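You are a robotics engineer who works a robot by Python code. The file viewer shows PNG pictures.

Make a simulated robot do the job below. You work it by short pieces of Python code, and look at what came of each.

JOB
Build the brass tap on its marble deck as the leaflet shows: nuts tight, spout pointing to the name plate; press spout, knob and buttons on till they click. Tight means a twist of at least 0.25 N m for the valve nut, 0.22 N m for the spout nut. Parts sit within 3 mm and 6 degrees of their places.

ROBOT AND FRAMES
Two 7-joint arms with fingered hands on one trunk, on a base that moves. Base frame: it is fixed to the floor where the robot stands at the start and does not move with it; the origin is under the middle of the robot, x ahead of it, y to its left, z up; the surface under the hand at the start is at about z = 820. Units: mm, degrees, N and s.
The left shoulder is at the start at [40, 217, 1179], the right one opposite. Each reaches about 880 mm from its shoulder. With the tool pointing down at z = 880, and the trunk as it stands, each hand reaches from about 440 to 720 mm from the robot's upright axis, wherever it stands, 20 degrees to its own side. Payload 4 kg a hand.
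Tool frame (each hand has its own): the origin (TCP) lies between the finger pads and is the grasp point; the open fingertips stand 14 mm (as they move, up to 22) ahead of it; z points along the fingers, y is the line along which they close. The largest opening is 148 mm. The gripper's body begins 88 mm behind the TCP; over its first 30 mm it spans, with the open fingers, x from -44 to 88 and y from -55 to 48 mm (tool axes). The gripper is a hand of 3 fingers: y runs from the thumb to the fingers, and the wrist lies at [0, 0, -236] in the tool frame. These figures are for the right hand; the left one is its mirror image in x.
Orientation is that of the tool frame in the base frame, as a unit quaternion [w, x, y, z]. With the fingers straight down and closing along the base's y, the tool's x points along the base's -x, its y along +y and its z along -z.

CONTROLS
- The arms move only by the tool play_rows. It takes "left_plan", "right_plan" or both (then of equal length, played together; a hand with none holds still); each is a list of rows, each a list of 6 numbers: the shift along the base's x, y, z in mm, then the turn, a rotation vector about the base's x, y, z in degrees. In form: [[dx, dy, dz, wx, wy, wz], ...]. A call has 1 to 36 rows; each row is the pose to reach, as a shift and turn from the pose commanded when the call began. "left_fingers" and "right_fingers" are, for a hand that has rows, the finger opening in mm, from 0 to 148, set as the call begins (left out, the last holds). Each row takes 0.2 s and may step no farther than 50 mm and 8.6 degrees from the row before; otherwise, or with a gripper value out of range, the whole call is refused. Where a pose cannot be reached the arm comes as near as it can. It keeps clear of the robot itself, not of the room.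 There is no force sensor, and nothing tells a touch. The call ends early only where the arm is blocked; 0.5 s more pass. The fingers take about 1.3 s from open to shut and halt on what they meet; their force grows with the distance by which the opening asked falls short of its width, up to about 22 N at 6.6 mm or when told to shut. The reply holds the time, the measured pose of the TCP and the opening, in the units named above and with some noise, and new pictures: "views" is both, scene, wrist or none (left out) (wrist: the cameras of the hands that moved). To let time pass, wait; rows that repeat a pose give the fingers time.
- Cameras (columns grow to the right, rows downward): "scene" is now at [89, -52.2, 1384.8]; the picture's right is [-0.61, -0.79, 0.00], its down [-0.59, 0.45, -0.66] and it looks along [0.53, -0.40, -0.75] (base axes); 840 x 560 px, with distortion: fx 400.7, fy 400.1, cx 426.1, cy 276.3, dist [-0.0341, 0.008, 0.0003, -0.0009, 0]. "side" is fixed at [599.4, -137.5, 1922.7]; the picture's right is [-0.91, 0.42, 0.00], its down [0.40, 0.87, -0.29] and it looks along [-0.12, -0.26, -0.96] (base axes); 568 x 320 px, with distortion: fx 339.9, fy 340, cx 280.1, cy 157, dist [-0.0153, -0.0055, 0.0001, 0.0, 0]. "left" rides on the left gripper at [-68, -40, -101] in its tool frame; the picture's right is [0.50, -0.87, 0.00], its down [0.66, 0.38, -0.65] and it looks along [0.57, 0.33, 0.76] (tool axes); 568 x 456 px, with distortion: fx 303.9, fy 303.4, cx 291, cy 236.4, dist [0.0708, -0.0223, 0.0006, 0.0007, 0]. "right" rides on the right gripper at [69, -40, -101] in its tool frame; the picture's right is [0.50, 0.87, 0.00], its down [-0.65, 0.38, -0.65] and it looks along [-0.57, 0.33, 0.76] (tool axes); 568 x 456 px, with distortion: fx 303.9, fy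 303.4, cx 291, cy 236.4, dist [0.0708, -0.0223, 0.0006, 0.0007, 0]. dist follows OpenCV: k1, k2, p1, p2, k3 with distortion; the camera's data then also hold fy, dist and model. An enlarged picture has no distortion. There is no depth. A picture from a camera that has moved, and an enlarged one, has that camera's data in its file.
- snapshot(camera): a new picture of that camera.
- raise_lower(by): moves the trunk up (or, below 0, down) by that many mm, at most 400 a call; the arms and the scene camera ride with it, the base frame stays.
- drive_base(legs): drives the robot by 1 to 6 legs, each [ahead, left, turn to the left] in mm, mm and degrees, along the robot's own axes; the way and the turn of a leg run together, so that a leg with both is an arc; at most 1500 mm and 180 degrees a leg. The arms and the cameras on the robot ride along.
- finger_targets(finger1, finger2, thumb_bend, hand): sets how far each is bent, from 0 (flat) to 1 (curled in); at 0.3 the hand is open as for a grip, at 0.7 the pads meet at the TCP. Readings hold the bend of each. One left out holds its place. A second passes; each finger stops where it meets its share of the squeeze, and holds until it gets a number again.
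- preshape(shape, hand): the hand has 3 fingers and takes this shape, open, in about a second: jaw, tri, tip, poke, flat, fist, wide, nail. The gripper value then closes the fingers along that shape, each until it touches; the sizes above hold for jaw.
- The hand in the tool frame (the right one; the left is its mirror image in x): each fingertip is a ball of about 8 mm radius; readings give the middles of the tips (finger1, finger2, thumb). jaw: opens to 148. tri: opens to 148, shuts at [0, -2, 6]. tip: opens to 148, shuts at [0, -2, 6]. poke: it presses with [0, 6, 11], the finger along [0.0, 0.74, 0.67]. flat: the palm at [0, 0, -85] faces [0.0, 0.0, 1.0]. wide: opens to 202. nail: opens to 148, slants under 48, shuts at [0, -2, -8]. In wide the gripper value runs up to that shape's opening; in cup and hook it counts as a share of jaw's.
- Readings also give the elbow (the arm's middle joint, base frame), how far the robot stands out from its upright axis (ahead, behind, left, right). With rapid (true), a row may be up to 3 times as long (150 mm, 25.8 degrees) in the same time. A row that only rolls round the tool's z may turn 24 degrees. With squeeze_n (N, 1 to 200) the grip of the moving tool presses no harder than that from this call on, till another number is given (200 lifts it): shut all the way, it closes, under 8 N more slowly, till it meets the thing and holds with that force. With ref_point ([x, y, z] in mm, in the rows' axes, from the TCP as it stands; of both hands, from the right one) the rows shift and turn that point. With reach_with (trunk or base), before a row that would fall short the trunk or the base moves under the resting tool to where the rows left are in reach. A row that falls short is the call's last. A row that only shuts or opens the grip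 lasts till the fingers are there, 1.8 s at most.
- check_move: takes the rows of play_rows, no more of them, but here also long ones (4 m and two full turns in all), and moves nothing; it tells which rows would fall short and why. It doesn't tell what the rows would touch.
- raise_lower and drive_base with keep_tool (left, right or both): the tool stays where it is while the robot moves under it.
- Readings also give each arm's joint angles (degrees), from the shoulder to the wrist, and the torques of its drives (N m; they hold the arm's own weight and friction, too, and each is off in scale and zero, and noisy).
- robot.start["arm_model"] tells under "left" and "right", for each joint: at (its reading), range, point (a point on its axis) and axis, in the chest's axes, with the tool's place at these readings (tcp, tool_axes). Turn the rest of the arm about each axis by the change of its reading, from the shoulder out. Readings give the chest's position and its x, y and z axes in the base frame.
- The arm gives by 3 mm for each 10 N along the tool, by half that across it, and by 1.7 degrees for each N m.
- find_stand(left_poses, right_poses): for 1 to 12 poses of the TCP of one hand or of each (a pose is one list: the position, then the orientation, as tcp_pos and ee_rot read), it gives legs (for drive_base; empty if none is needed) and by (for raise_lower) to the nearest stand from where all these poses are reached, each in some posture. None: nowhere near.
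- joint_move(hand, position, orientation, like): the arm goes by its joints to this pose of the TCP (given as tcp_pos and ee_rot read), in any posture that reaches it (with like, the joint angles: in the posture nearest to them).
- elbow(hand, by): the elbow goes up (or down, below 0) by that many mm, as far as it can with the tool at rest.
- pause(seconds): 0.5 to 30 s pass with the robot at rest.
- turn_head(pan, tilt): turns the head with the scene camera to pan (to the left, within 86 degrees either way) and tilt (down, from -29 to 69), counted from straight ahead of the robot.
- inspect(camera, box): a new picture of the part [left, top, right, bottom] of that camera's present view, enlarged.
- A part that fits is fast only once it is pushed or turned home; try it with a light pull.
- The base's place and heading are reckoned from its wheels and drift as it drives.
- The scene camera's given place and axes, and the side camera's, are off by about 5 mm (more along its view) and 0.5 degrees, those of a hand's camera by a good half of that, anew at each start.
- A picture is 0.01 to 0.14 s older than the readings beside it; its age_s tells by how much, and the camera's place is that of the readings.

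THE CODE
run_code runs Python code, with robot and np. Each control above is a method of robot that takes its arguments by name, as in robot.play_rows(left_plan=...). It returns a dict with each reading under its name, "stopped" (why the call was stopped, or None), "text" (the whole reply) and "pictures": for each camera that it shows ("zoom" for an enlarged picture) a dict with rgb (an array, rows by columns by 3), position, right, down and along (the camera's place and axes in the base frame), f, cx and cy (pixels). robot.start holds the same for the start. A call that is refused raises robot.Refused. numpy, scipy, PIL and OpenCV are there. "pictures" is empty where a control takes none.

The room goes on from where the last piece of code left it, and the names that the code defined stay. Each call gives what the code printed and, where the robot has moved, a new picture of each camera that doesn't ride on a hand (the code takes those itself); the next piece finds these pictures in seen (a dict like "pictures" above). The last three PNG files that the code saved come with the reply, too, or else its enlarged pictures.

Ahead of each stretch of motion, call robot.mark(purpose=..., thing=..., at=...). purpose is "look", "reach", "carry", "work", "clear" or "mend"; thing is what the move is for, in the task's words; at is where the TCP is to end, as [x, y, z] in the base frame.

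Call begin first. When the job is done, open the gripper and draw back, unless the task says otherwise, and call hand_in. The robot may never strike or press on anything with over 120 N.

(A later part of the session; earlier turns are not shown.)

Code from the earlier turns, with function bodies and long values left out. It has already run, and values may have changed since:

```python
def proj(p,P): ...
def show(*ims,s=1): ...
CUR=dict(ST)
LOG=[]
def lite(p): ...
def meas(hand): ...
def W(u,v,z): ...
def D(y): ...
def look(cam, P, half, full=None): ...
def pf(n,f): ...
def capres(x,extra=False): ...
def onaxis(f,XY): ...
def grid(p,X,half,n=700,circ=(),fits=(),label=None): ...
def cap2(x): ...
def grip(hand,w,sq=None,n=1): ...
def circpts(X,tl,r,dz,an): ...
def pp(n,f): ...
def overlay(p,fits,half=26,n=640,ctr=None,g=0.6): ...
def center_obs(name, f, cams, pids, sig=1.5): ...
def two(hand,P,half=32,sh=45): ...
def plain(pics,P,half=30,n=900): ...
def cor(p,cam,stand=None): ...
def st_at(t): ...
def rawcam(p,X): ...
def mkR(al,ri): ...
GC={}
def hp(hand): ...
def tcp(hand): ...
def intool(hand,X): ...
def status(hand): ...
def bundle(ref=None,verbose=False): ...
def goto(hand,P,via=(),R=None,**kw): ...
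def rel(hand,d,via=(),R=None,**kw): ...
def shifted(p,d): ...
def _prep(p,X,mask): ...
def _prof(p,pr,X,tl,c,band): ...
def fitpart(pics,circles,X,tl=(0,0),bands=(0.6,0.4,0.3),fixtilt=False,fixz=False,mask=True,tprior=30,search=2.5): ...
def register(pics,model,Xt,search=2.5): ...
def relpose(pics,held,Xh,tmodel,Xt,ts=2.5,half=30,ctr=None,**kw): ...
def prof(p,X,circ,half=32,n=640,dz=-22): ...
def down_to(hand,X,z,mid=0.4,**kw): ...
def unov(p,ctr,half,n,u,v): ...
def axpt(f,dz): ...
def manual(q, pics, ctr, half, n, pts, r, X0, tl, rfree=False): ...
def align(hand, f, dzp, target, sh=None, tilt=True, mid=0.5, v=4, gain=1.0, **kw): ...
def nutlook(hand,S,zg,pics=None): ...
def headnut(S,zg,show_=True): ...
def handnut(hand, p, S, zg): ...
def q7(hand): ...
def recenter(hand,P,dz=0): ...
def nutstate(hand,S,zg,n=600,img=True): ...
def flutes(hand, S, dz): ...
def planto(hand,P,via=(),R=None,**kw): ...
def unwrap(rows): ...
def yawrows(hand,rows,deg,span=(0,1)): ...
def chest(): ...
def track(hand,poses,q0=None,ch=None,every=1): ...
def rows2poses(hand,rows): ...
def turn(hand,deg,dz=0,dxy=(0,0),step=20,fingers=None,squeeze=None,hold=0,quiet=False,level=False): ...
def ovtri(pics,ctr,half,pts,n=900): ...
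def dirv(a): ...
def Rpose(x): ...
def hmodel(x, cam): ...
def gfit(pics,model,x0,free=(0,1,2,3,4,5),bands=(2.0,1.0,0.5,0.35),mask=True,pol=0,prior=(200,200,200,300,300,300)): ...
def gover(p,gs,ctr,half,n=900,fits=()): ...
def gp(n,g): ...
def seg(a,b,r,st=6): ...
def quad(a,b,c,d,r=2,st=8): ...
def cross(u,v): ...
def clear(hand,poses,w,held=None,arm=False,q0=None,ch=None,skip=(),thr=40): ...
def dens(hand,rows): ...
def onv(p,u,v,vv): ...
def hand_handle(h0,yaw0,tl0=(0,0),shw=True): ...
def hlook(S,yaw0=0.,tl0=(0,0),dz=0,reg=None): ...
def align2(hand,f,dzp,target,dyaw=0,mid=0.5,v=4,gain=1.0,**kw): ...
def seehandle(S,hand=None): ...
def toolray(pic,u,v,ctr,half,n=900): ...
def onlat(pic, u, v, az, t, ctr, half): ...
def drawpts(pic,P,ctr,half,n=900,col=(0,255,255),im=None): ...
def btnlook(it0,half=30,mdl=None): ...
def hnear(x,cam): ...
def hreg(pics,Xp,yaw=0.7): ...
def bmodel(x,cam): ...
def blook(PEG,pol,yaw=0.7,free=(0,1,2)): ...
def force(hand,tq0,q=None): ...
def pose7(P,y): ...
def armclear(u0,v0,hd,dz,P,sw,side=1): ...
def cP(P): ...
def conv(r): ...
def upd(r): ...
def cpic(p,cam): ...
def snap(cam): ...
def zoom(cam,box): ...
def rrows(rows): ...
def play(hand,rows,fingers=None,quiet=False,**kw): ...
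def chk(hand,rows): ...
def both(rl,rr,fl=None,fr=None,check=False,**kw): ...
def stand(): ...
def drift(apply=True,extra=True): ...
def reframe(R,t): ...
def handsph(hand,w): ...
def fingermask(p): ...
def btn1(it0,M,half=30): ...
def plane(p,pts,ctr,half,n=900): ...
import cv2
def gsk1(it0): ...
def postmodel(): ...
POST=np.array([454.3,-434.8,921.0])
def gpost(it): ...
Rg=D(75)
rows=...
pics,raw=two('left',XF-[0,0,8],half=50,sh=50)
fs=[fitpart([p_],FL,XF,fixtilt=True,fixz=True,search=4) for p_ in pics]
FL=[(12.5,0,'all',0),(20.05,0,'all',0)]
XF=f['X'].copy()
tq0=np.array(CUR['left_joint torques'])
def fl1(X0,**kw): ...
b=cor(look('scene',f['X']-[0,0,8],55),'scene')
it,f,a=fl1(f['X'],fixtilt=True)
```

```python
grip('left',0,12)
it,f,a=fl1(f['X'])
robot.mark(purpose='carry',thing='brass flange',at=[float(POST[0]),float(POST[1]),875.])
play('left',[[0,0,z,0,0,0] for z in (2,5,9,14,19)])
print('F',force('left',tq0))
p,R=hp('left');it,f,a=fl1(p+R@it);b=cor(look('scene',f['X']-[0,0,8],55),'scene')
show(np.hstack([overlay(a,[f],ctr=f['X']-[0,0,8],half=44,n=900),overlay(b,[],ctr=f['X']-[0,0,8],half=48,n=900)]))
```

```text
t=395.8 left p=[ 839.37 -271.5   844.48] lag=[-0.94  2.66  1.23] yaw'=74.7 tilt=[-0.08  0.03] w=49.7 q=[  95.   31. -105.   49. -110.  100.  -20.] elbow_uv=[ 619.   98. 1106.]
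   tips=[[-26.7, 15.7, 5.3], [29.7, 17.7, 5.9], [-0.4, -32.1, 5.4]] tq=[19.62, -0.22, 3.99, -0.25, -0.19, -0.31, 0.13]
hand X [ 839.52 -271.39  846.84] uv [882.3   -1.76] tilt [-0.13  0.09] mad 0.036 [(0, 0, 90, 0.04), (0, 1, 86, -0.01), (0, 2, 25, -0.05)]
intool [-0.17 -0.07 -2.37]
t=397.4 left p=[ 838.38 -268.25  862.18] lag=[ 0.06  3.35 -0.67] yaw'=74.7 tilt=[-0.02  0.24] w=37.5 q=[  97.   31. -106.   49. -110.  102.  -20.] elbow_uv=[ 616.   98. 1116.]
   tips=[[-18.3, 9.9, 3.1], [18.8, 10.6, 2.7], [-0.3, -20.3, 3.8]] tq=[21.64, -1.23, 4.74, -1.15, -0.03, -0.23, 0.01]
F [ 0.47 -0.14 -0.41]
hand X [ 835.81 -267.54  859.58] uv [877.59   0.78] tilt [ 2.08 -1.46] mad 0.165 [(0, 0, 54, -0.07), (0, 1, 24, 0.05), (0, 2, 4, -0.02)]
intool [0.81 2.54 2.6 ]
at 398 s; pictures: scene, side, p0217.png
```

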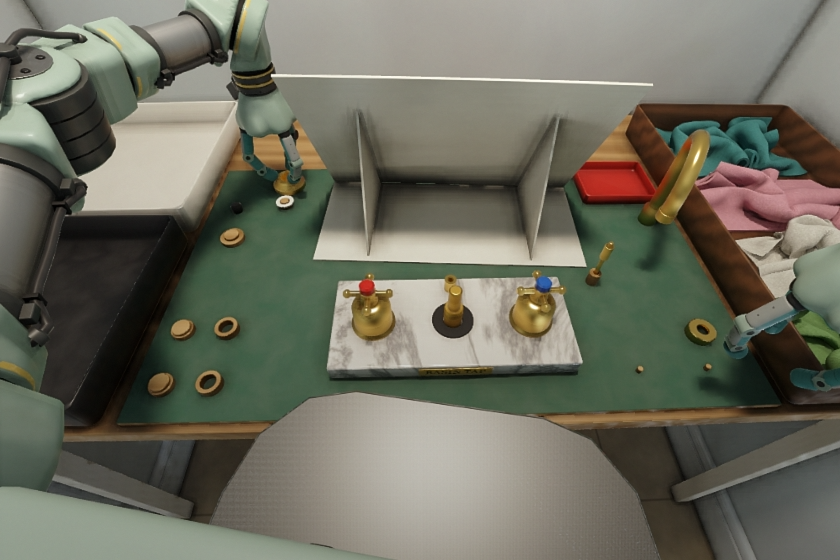

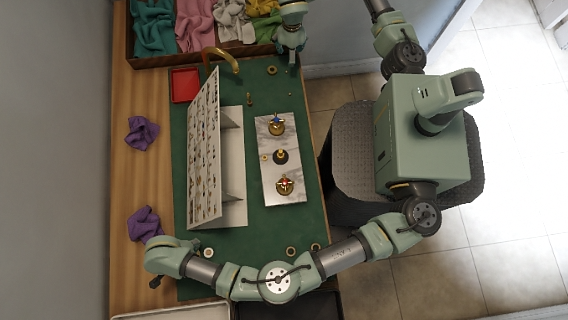

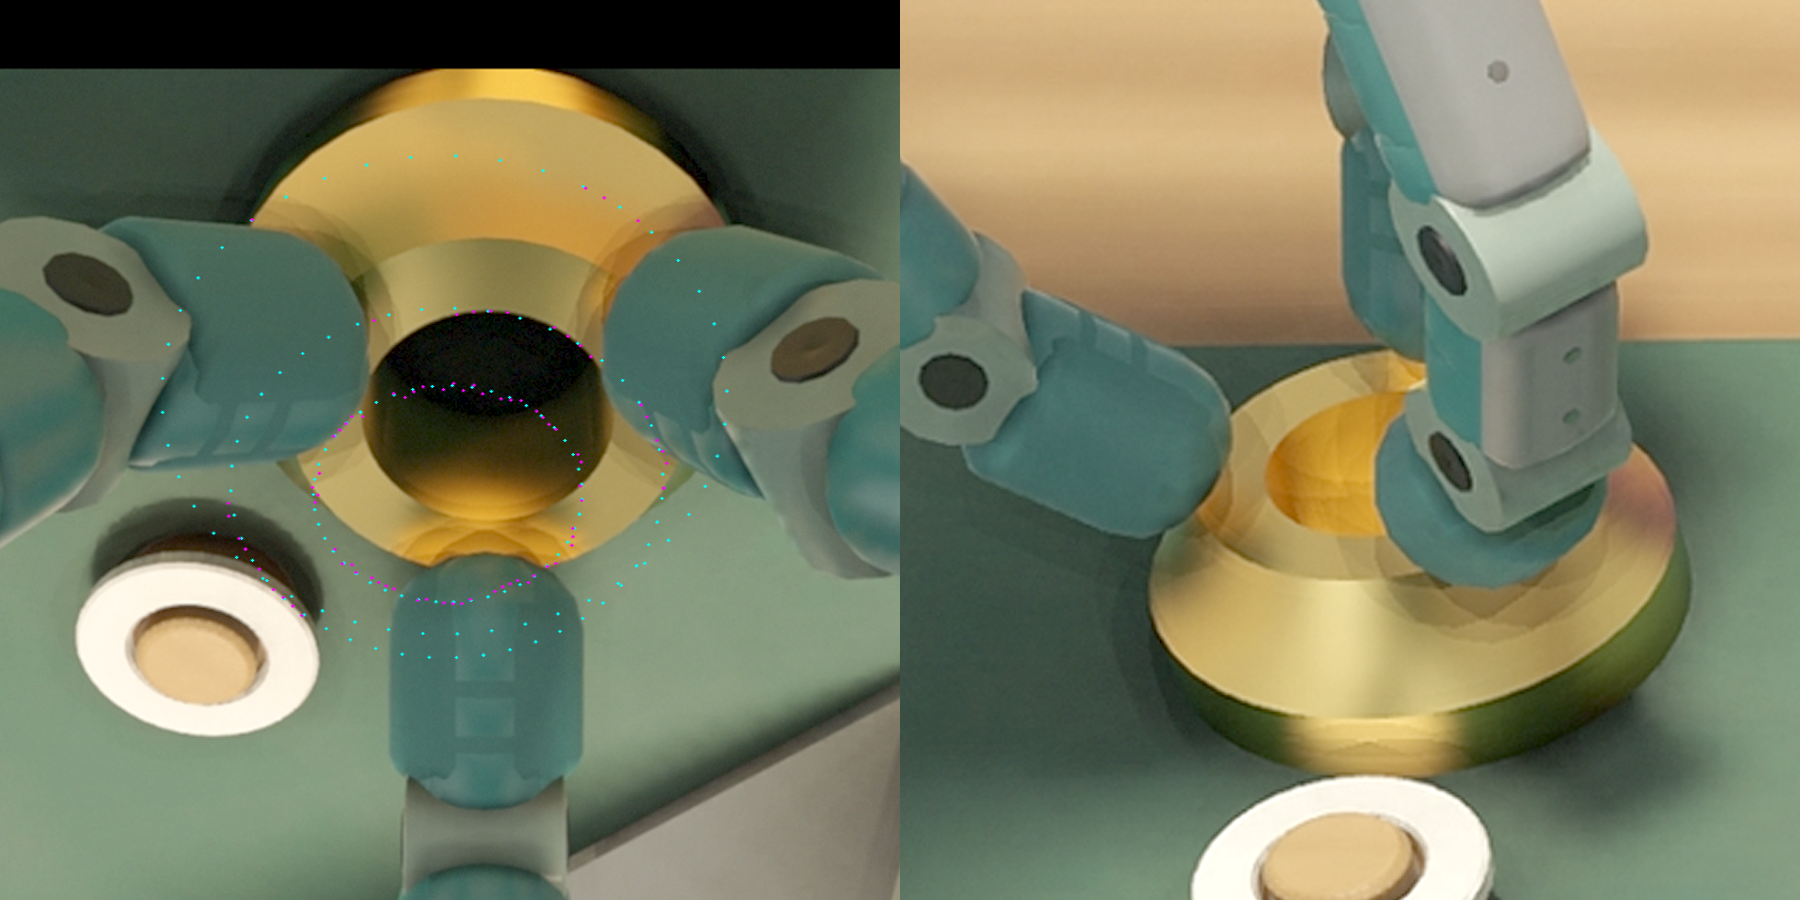

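```python
it,f,a=fl1(np.array([839.5,-271.2,846.8]),fixtilt=True)
print(meas('left')[0],tcp('left'),GC['left'])
print(type(LOG[-1]))
r=LOG[-1];print({k:v for k,v in r.items() if k.startswith('left') and 'plan' not in k})
seenk=set()
for r in LOG:
    if r.get('left_shape')=='nail' and 'left_fingertips' in r:
        k=(round(r['left_width']),)
        if k not in seenk: seenk.add(k);print(r['time'],r['left_width'],r['left_fingertips'],[v for k_,v in r.items() if 'bend' in k_ and k_.startswith('left')],r['left_tcp_pos'])
print(robot.start.keys())
```

```text
hand X [ 838.67 -270.52  847.  ] uv [881.22  -1.19] tilt [0. 0.] mad 0.036 [(0, 0, 62, 0.0), (0, 1, 49, -0.01), (0, 2, 30, 0.04)]
intool [ 1.79 -1.52 15.17]
[ 839.64 -270.06  861.4 ] [ 838.38 -268.25  862.18] [ -0.75  -4.51 123.06]
<class 'dict'>
{'left_tcp_pos': [839.6414500682716, -270.0624893586856, 861.4], 'left_ee_rot': [0.001001755100978613, -0.4761480607251001, 0.879362283215839, 0.001998902666655267], 'left_width': 37.5, 'left_shape': 'jaw', 'left_bend': [0.64, 0.63, 0.61], 'left_fingertips': [[-18.3, 9.9, 3.1], [18.8, 10.6, 2.7], [-0.3, -20.3, 3.8]], 'left_joint angles': [96.9, 31.4, -105.6, 49.4, -109.6, 102.2, -20.4], 'left_joint torques': [21.64, -1.23, 4.74, -1.15, -0.03, -0.23, 0.01], 'left_elbow': [616.1632798749573, -95.2502831285484, 1116.5], "left joints allow a turn about the tool's z of": [150.0, -200.0]}
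276.5 136.3 [[-69.7, 40.3, 5.9], [69.0, 40.0, 6.1], [-0.1, -80.3, 5.9]] [[0.31, 0.31, 0.33]] [427.9, -546.4, 977.4]
281.1 29.3 [[-19.0, 11.0, -8.1], [18.2, 11.2, -8.0], [0.7, -21.9, -7.6]] [[0.67, 0.67, 0.56]] [540.0, -70.4, 871.5]
286.9 15.6 [[-12.5, 7.4, -9.2], [13.3, 7.3, -8.8], [-0.4, -16.4, -9.2]] [[0.72, 0.72, 0.59]] [538.8, -71.2, 828.5]
288.7 15.1 [[-11.4, 7.2, -8.7], [13.3, 7.3, -8.8], [0.1, -15.6, -7.6]] [[0.72, 0.72, 0.59]] [540.0, -71.4, 875.4]
299.3 13.8 [[-11.5, 7.5, -9.9], [11.8, 6.8, -9.0], [0.2, -14.8, -9.2]] [[0.72, 0.72, 0.59]] [482.8, -339.5, 926.8]
303.0 28.0 [[-19.0, 11.0, -8.2], [18.6, 10.9, -8.6], [-0.6, -22.1, -7.6]] [[0.68, 0.67, 0.55]] [484.9, -338.7, 999.0]
324.8 0.1 [[-6.8, 4.4, -7.0], [5.9, 3.7, -6.6], [0.0, -7.3, -6.1]] [[0.74, 0.74, 0.64]] [424.17438548312487, -535.1449835745204, 1186.3]
dict_keys(['stopped', 'text', 'time', 'left_tcp_pos', 'left_ee_rot', 'left_width', 'left_shape', 'left_bend', 'left_fingertips', 'left_joint angles', 'left_joint torques', 'left_elbow', 'right_tcp_pos', 'right_ee_rot', 'right_width', 'right_shape', 'right_bend', 'right_fingertips', 'right_joint angles', 'right_joint torques', 'right_elbow', 'trunk travel left (down, up)', 'robot x, y, heading', 'stands out', 'chest position', 'chest axes', 'head pan, tilt', 'pictures', 'arm_model'])
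at 398 s; pictures: 1219_zoom.png
```

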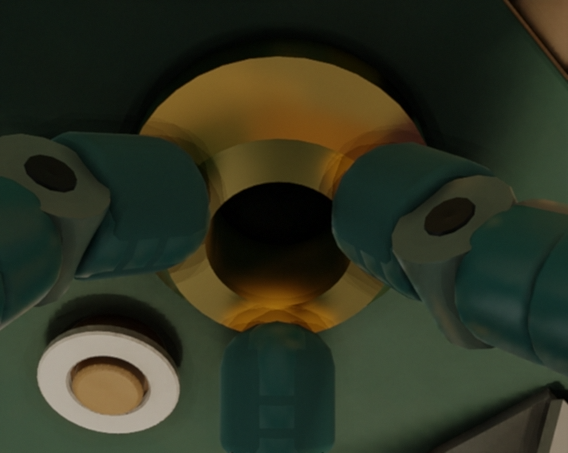

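```python
def fgrid(p,hand,k,half=26,n=900,dy=0):
    P,R=hp(hand);T=np.array(CUR[hand+'_fingertips'][k]);e=np.r_[T[:2],0];e/=np.linalg.norm(e);t=np.cross([0,0,1],e)
    C=P+R@T;im=overlay(p,[],ctr=C,half=half,n=n)
    c=proj(p,C);sc=p['f']/((C-p['position'])@p['along']);kk=n/2/(half*sc);Tt=lambda q:tuple(int(v) for v in np.round((q-c)*kk+n/2))
    for a_ in range(-15,26,5):
        for b_ in range(-20,16,5):
            q=proj(p,C+R@(e*a_+np.array([0,0,b_])+t*dy));cv2.circle(im,Tt(q),3 if (a_ or b_) else 6,(255,0,0) if (a_==0 or b_==0) else (255,255,0),-1)
    v=R.T@(C-p['position']);v/=np.linalg.norm(v);print(hand,k,'view dir (e,t,z)',np.round([v@e,v@t,v[2]],2))
    return im
ims=[]
P,R=hp('right')
for k in range(2):
    C=P+R@np.array(CUR['right_fingertips'][k]);ims.append(fgrid(cor(look('scene',C,35),'scene'),'right',k))
show(np.hstack(ims))
P,R=hp('left');ims=[]
for k,cam in ((0,'scene'),(0,'left')):
    C=P+R@np.array(CUR['left_fingertips'][k]);ims.append(fgrid(cor(look(cam,C,35),cam),'left',k))
show(np.hstack(ims))
```

```text
right 0 view dir (e,t,z) [ 0.05 -0.75  0.66]
right 1 view dir (e,t,z) [-0.59  0.42  0.69]
left 0 view dir (e,t,z) [0.14 0.81 0.56]
left 0 view dir (e,t,z) [-0.14 -0.54  0.83]
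at 398 s; pictures: p0218.png, p0219.png
```

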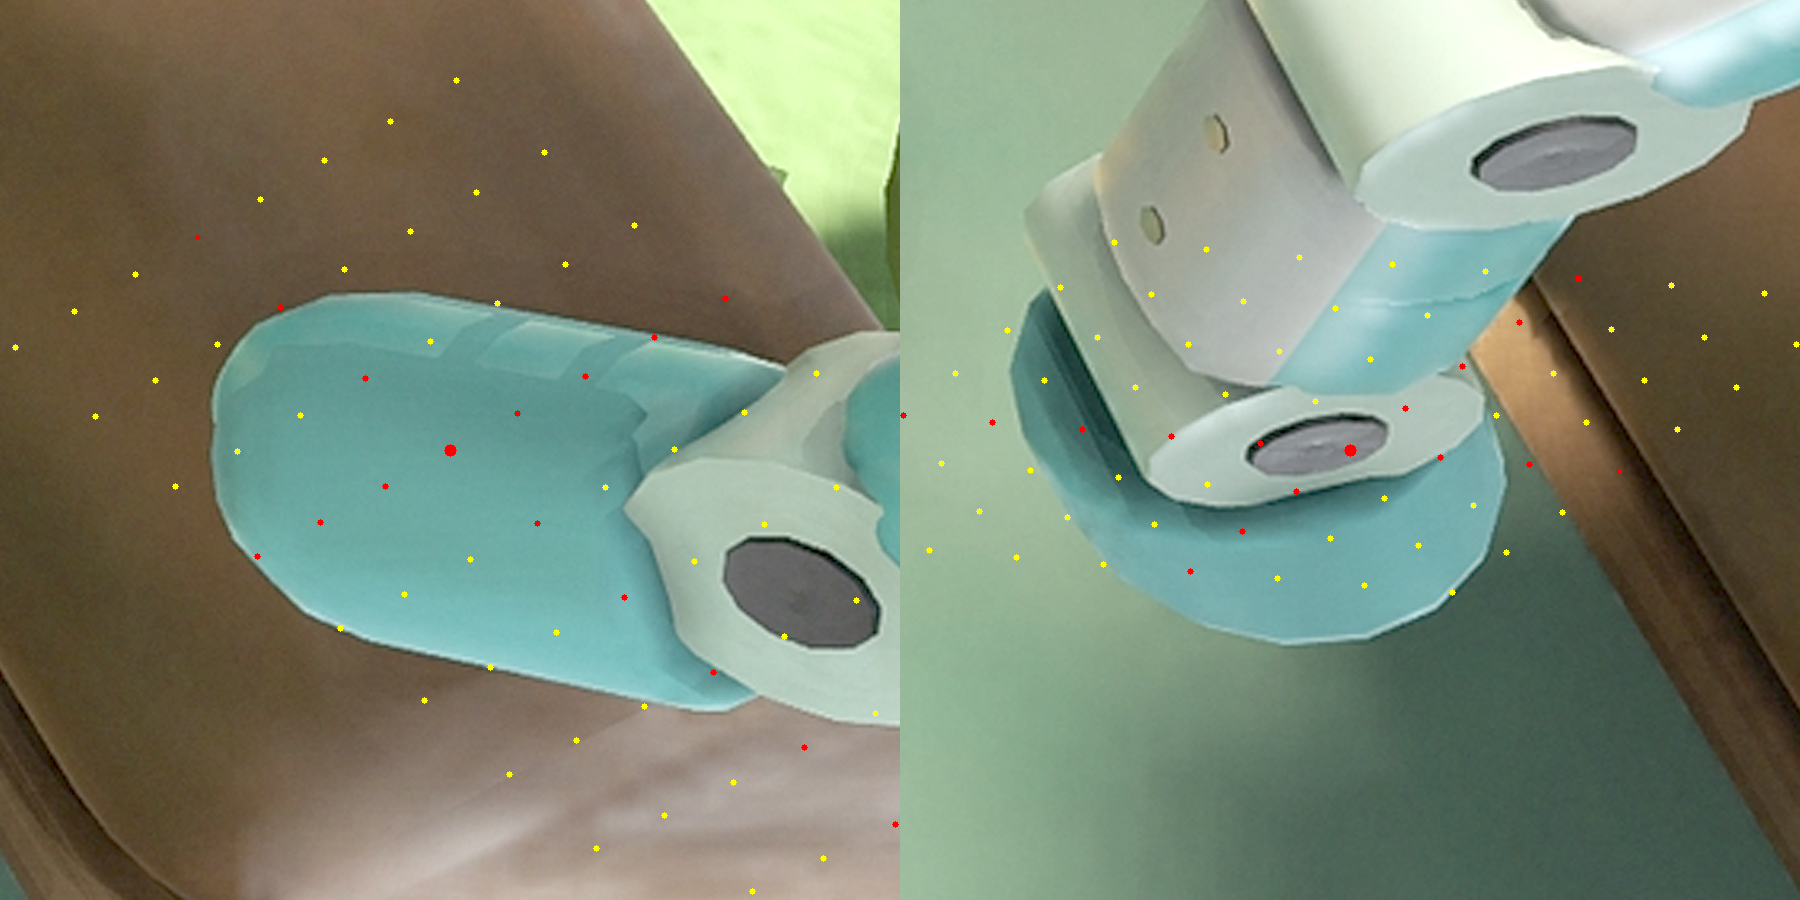

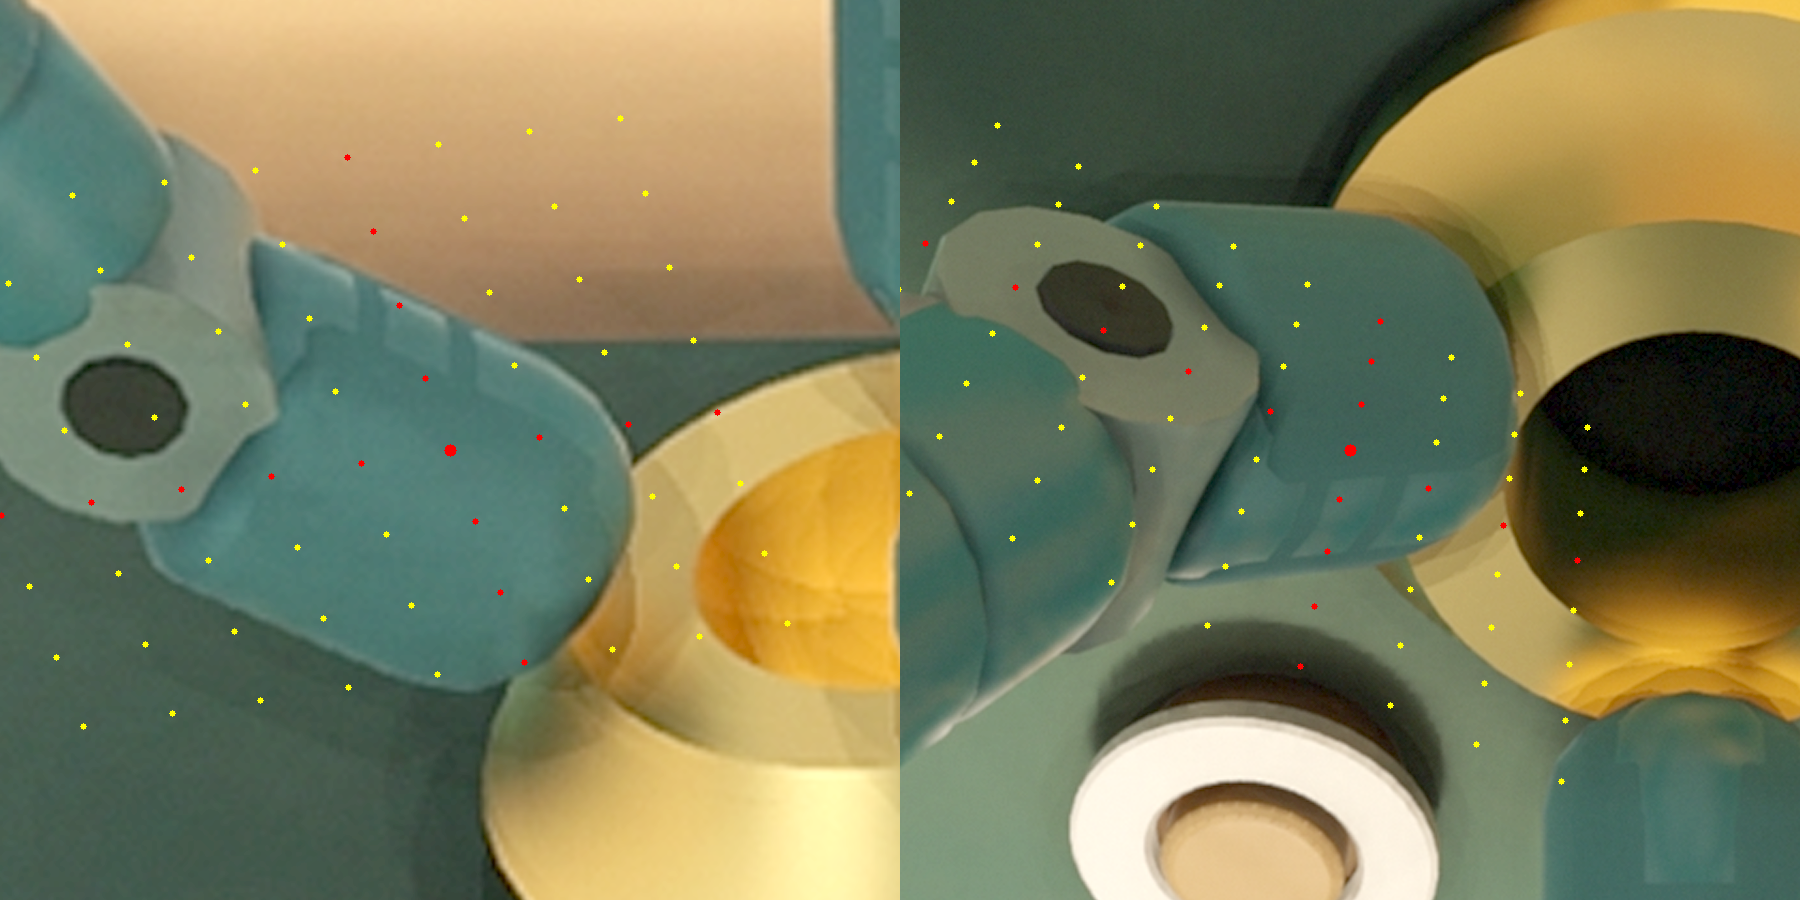

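```python
XF=f['X'].copy()
for dv in (0,15,30):
    for z in (880,895):
        print(dv,z,end=' ');b=clear('left',[(np.r_[(XF+W(0,dv,0))[:2],z],D(75))],148,thr=60)
```

```text
0 880 {'leaflet': (3.6, 0, [815, -67, 934])}
0 895 {'leaflet': (-1.2, 0, [815, -67, 949])}
15 880 {'leaflet': (15.1, 0, [810, -57, 929])}
15 895 {'leaflet': (10.5, 0, [806, -62, 940])}
30 880 {'leaflet': (27.1, 0, [806, -47, 925])}
30 895 {'leaflet': (22.4, 0, [801, -51, 936])}
at 398 s; pictures: none, as the robot has not moved
```

```python
robot.mark(purpose='mend',thing='brass flange',at=[float(XF[0]),float(XF[1]),830.])
p=tcp('left');d=np.r_[(XF+W(0,25,0))[:2],881]-p
rel('left',d,via=[[0,0,12]],v=14,blend=8,fingers=50)
upd(robot.preshape(shape='nail',hand='left'))
goto('left',[XF[0],XF[1],868],via=[[XF[0],XF[1],879]],v=8,blend=8,fingers=64)
print(CUR['left_bend'])
it,f,a=fl1(XF,fixtilt=True);b=cor(look('scene',f['X']+[0,0,5],60),'scene')
show(np.hstack([overlay(a,[f],ctr=f['X']+[0,0,3],half=48,n=900),overlay(b,[],ctr=f['X']+[0,0,5],half=58,n=900)]))
```

```text
t=399.2 left p=[ 846.4  -249.31  881.17] lag=[ 0.07  2.4  -0.69] yaw'=74.7 tilt=[-0.02  0.09] w=51.0 q=[  99.   33. -107.   48. -109.  104.  -24.] elbow_uv=[ 614.  109. 1131.]
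   tips=[[-29.0, 17.0, 6.1], [28.8, 16.7, 5.3], [0.2, -32.9, 6.1]] tq=[21.64, -0.86, 4.58, -1.27, -0.05, -0.21, 0.01]
t=402.3 left p=[ 837.85 -270.71  869.11] lag=[ 0.55  2.65 -0.11] yaw'=74.8 tilt=[0.12 0.07] w=66.5 q=[  98.   31. -106.   49. -110.  103.  -21.] elbow_uv=[ 616.   97. 1123.]
   tips=[[-30.3, 17.0, 0.7], [30.1, 16.9, 0.9], [-0.3, -37.2, 3.3]] tq=[20.99, -1.47, 4.75, -1.28, -0.01, -0.27, 0.02]
[0.57, 0.57, 0.51]
hand X [ 838.5  -270.73  847.21] uv [881.13  -1.44] tilt [0. 0.] mad 0.039 [(0, 0, 88, -0.0), (0, 1, 90, -0.0), (0, 2, 40, 0.04)]
intool [-0.29 -0.54 21.9 ]
at 402 s; pictures: scene, side, p0220.png
```

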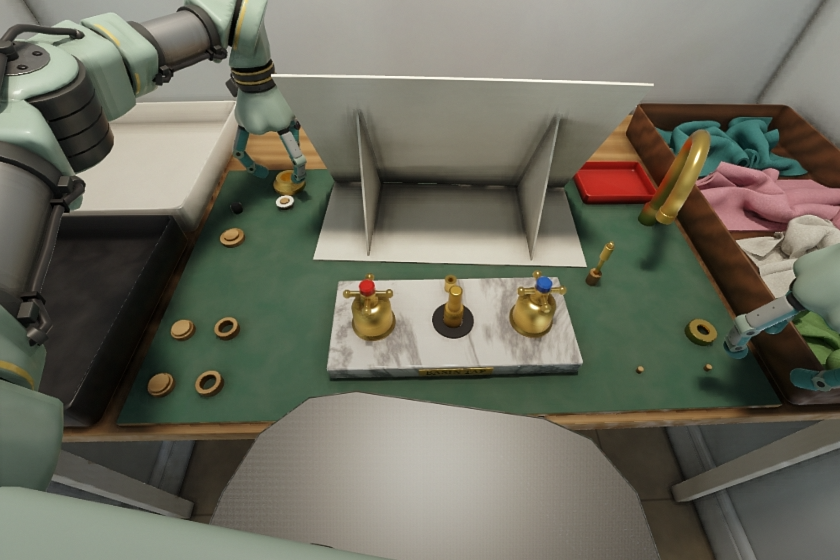

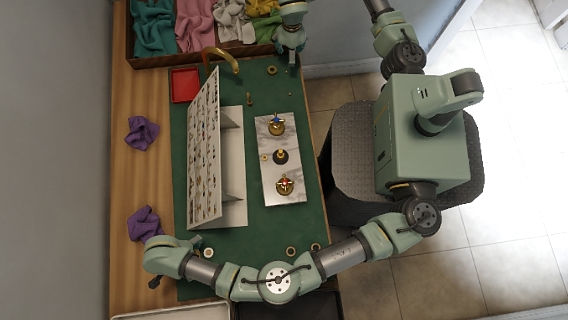

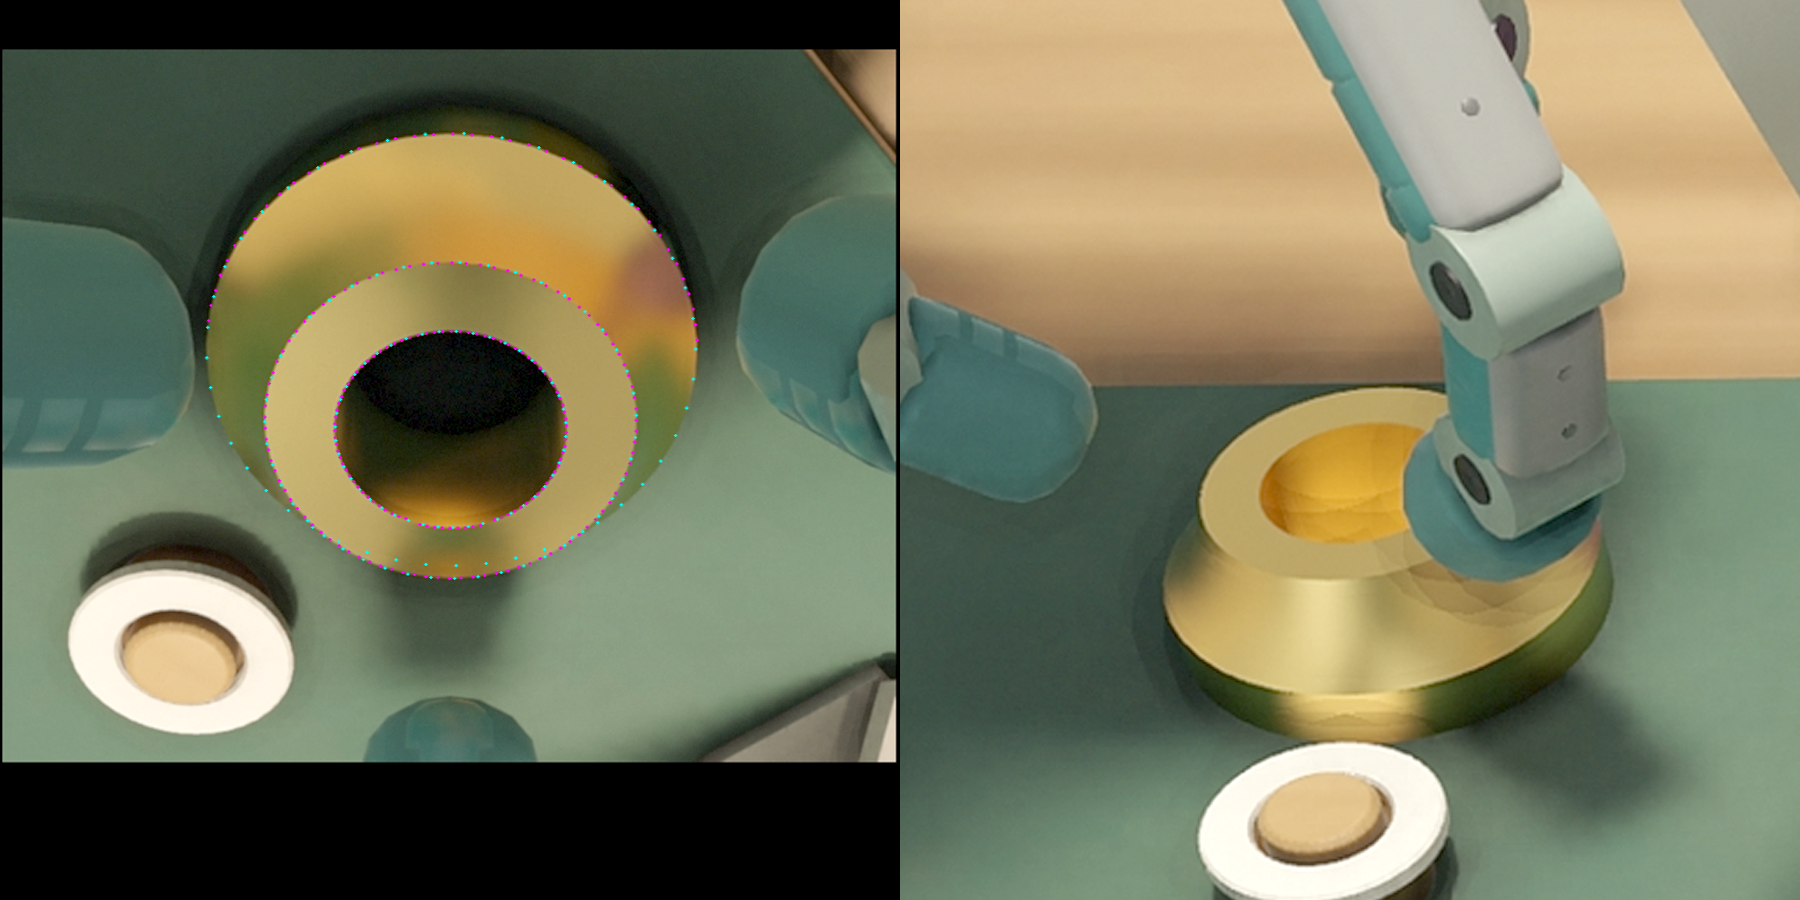

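```python
r=robot.snapshot(camera='left');print({k:v for k,v in r.items() if k in ('time','left_width','left_fingertips','left_bend')});print(r['text'][:600])
P,R=hp('left');ims=[]
for k,cam in ((0,'scene'),(0,'left')):
    C=P+R@np.array(CUR['left_fingertips'][k]);ims.append(fgrid(cor(look(cam,C,35),cam),'left',k))
show(np.hstack(ims))
```

```text
{}
taken
left 0 view dir (e,t,z) [0.15 0.82 0.56]
left 0 view dir (e,t,z) [-0.03 -0.57  0.82]
at 402 s; pictures: p0221.png
```

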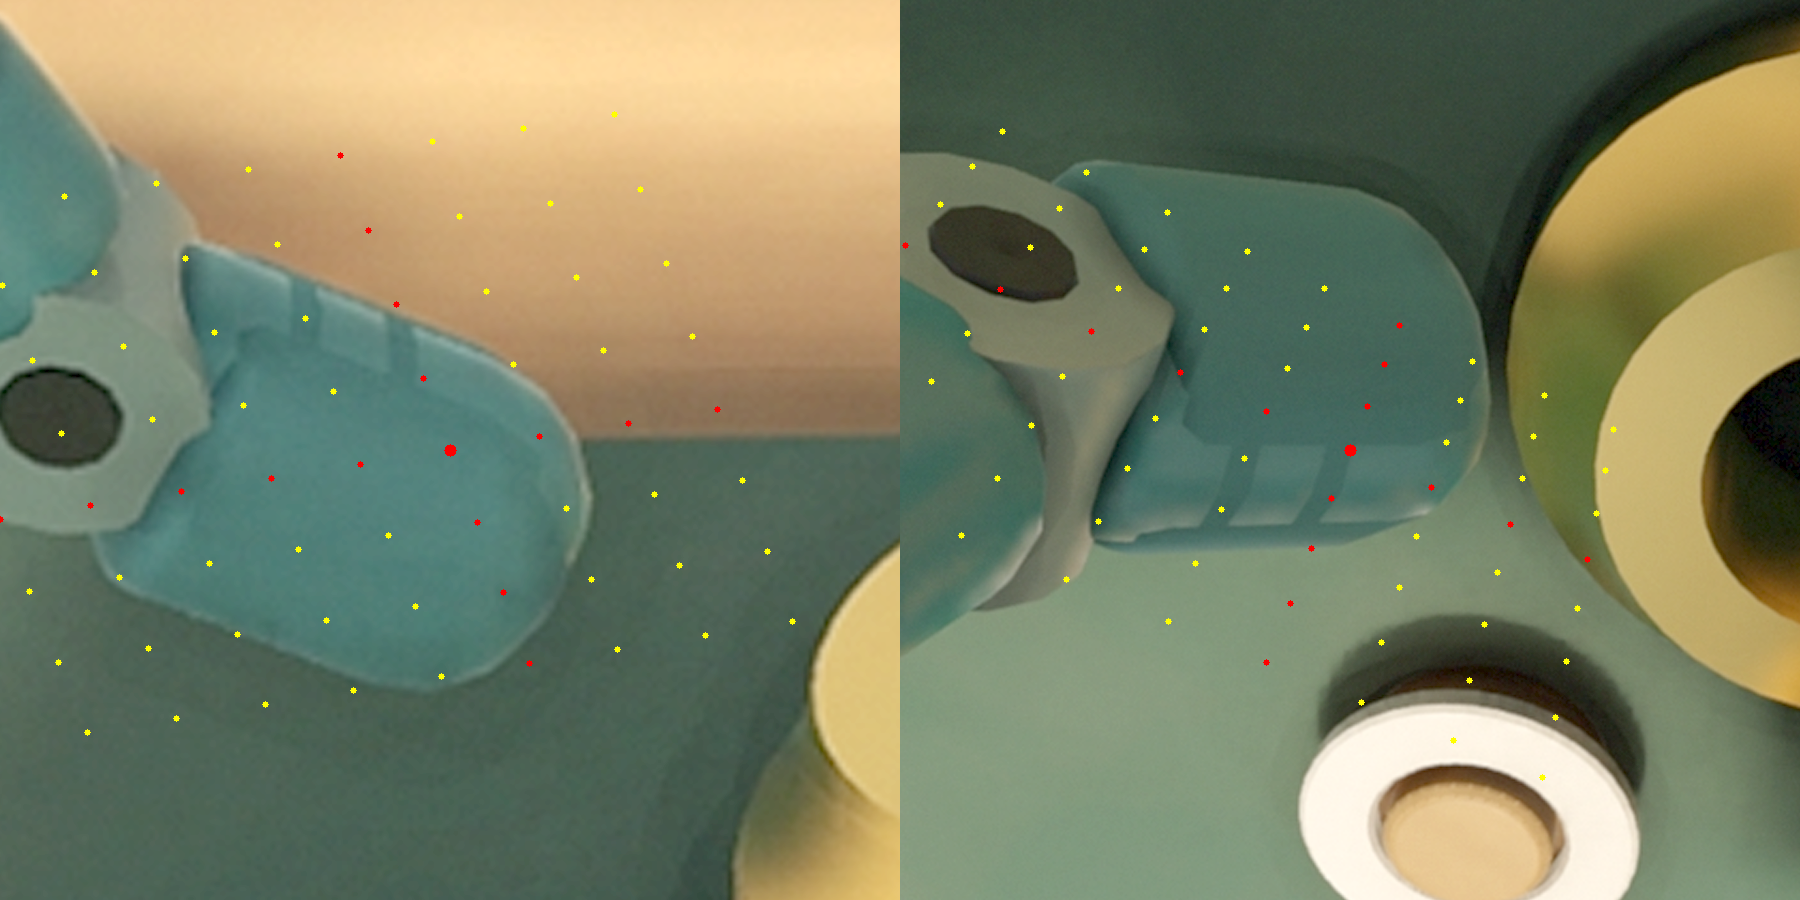

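```python
XF=f['X'].copy();tq0=np.array(CUR['left_joint torques'])
down_to('left',XF,838.0,mid=0.3,v=9)
print('F',force('left',tq0),CUR['left_bend'])
def flv(X0,**kw):
    it,f,a=fl1(X0,**kw);b=cor(look('scene',f['X']-[0,0,6],55),'scene')
    show(np.hstack([overlay(a,[f],ctr=f['X']-[0,0,6],half=44,n=900),overlay(b,[],ctr=f['X']-[0,0,6],half=52,n=900)]));return it,f
it,f=flv(XF,fixtilt=True)
```

```text
shift [  0.65  -0.02 -31.11]
t=403.8 left p=[ 837.03 -270.25  839.75] lag=[-0.21  1.77  2.1 ] yaw'=74.7 tilt=[ 0.06 -0.03] w=63.4 q=[  94.   31. -105.   49. -109.  100.  -19.] elbow_uv=[ 615.   96. 1104.]
   tips=[[-34.2, 20.3, 0.5], [34.9, 20.1, 1.2], [0.5, -39.9, 0.4]] tq=[18.51, -1.28, 4.24, -0.7, -0.04, -0.42, 0.02]
F [-0.66  0.55  4.1 ] [0.54, 0.54, 0.47]
hand X [ 837.33 -270.47  846.63] uv [879.93  -1.56] tilt [0. 0.] mad 0.042 [(0, 0, 90, 0.04), (0, 1, 88, -0.01), (0, 2, 40, -0.0)]
intool [ 0.02 -0.39 -6.88]
at 404 s; pictures: scene, side, p0222.png
```

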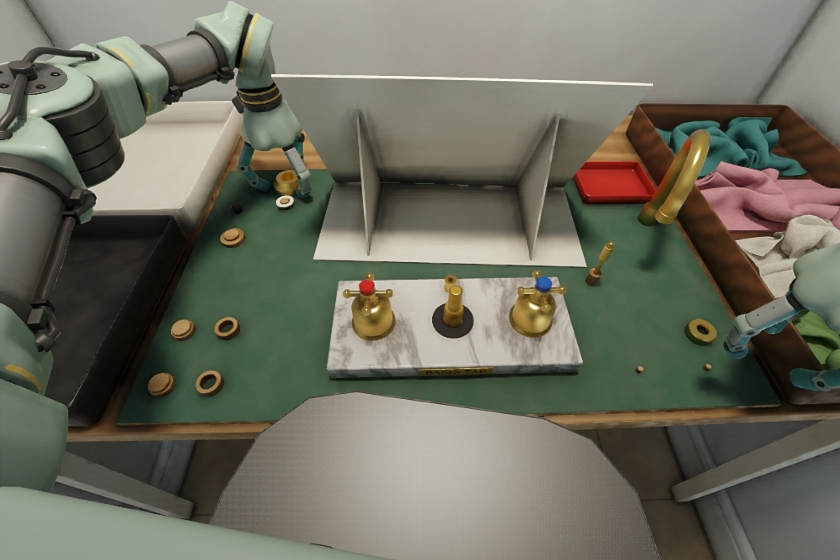

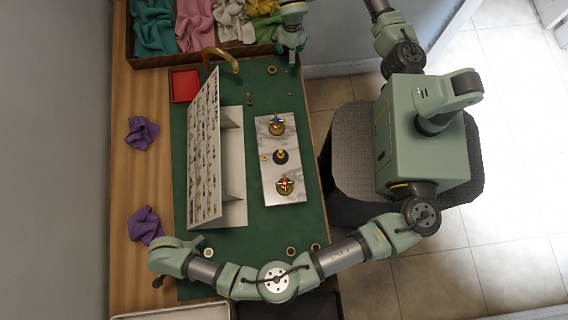

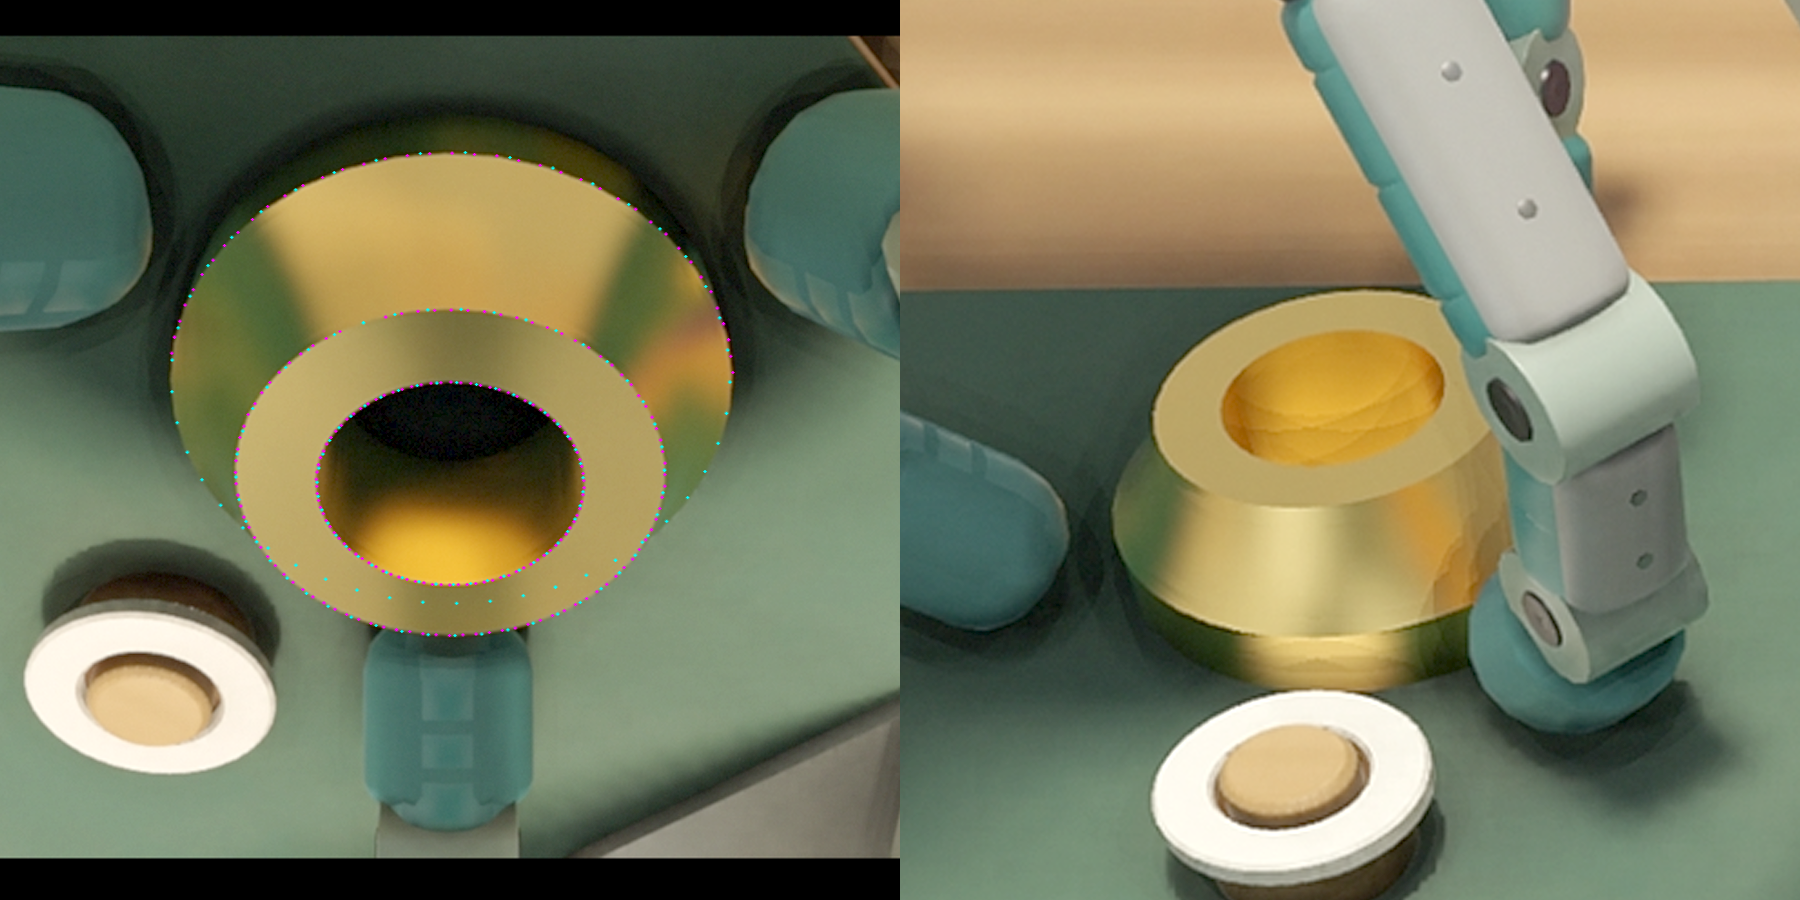

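```python
play('left',[[0.3,0,-4,0,0,0],[0.3,0,-7,0,0,0],[0.3,0,-9,0,0,0]],56)
print('F',force('left',tq0),CUR['left_bend'])
it,f=flv(f['X'])
```

```text
t=405.0 left p=[ 837.39 -271.91  836.7 ] lag=[-0.41  0.57  7.1 ] yaw'=74.8 tilt=[ 0.02 -0.2 ] w=56.9 q=[  94.   31. -105.   48. -109.   99.  -20.] elbow_uv=[ 618.   95. 1098.]
   tips=[[-27.8, 15.1, -1.6], [28.7, 16.7, -1.4], [0.3, -33.0, -2.3]] tq=[13.56, -0.97, 1.75, -0.52, -0.41, -0.64, 0.05]
F [-1.99 -0.33 13.34] [0.59, 0.58, 0.49]
hand X [ 838.68 -271.66  847.6 ] uv [881.58  -2.28] tilt [-0.14  0.08] mad 0.040 [(0, 0, 90, 0.04), (0, 1, 88, -0.0), (0, 2, 24, -0.09)]
intool [ -0.88  -0.98 -10.89]
at 405 s; pictures: scene, side, p0223.png
```

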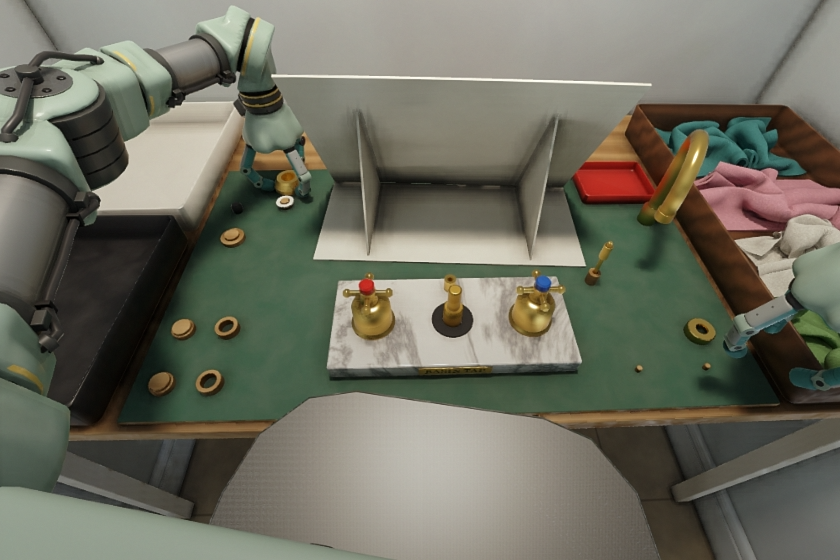

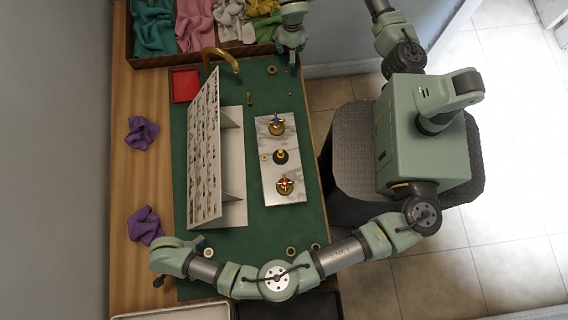

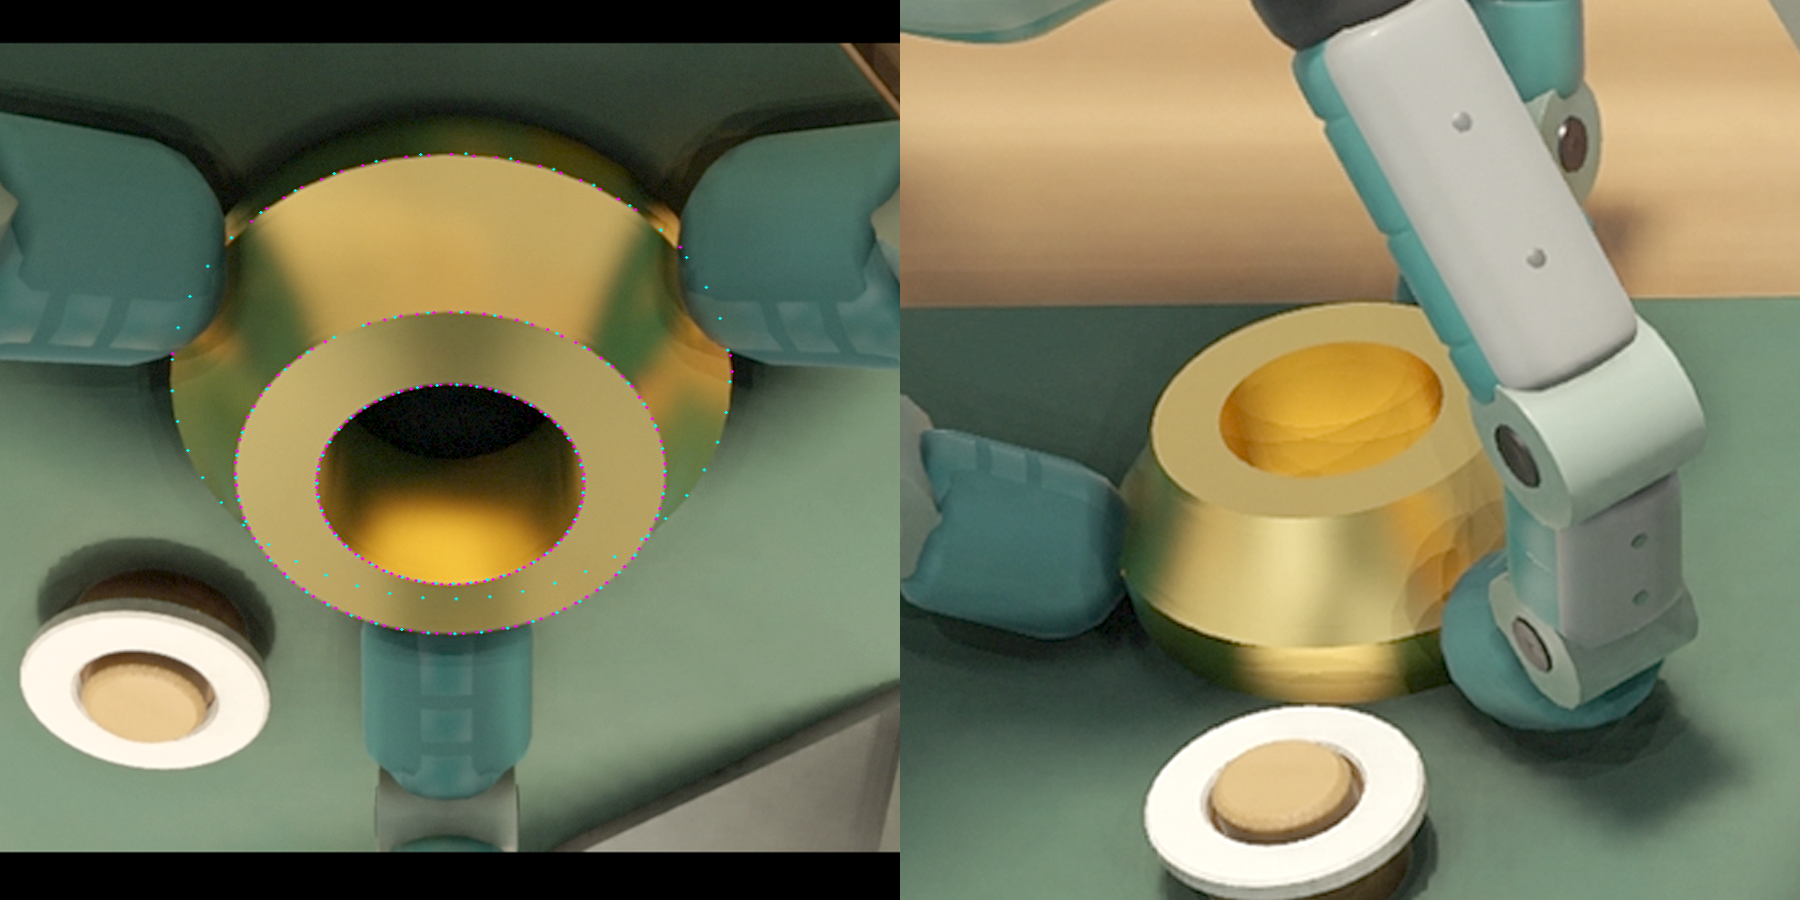

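```python
grip('left',0,18)
print('F',force('left',tq0),CUR['left_bend'])
it,f=flv(f['X'])
```

```text
t=405.7 left p=[ 837.63 -272.13  836.28] lag=[-0.21  0.37  6.7 ] yaw'=74.8 tilt=[ 0.04 -0.21] w=56.7 q=[  94.   31. -105.   48. -109.   99.  -20.] elbow_uv=[ 618.   95. 1098.]
   tips=[[-28.1, 16.1, -2.5], [29.3, 16.7, -2.6], [0.2, -32.0, -3.3]] tq=[13.74, 0.07, 2.14, -0.04, -0.45, -0.72, 0.11]
F [-2.3  -0.23 12.79] [0.59, 0.58, 0.5]
hand X [ 838.73 -271.71  847.57] uv [881.64  -2.31] tilt [-0.14  0.12] mad 0.038 [(0, 0, 90, 0.04), (0, 1, 88, -0.0), (0, 2, 22, -0.09)]
intool [ -0.92  -0.72 -11.29]
at 406 s; pictures: scene, side, p0224.png
```

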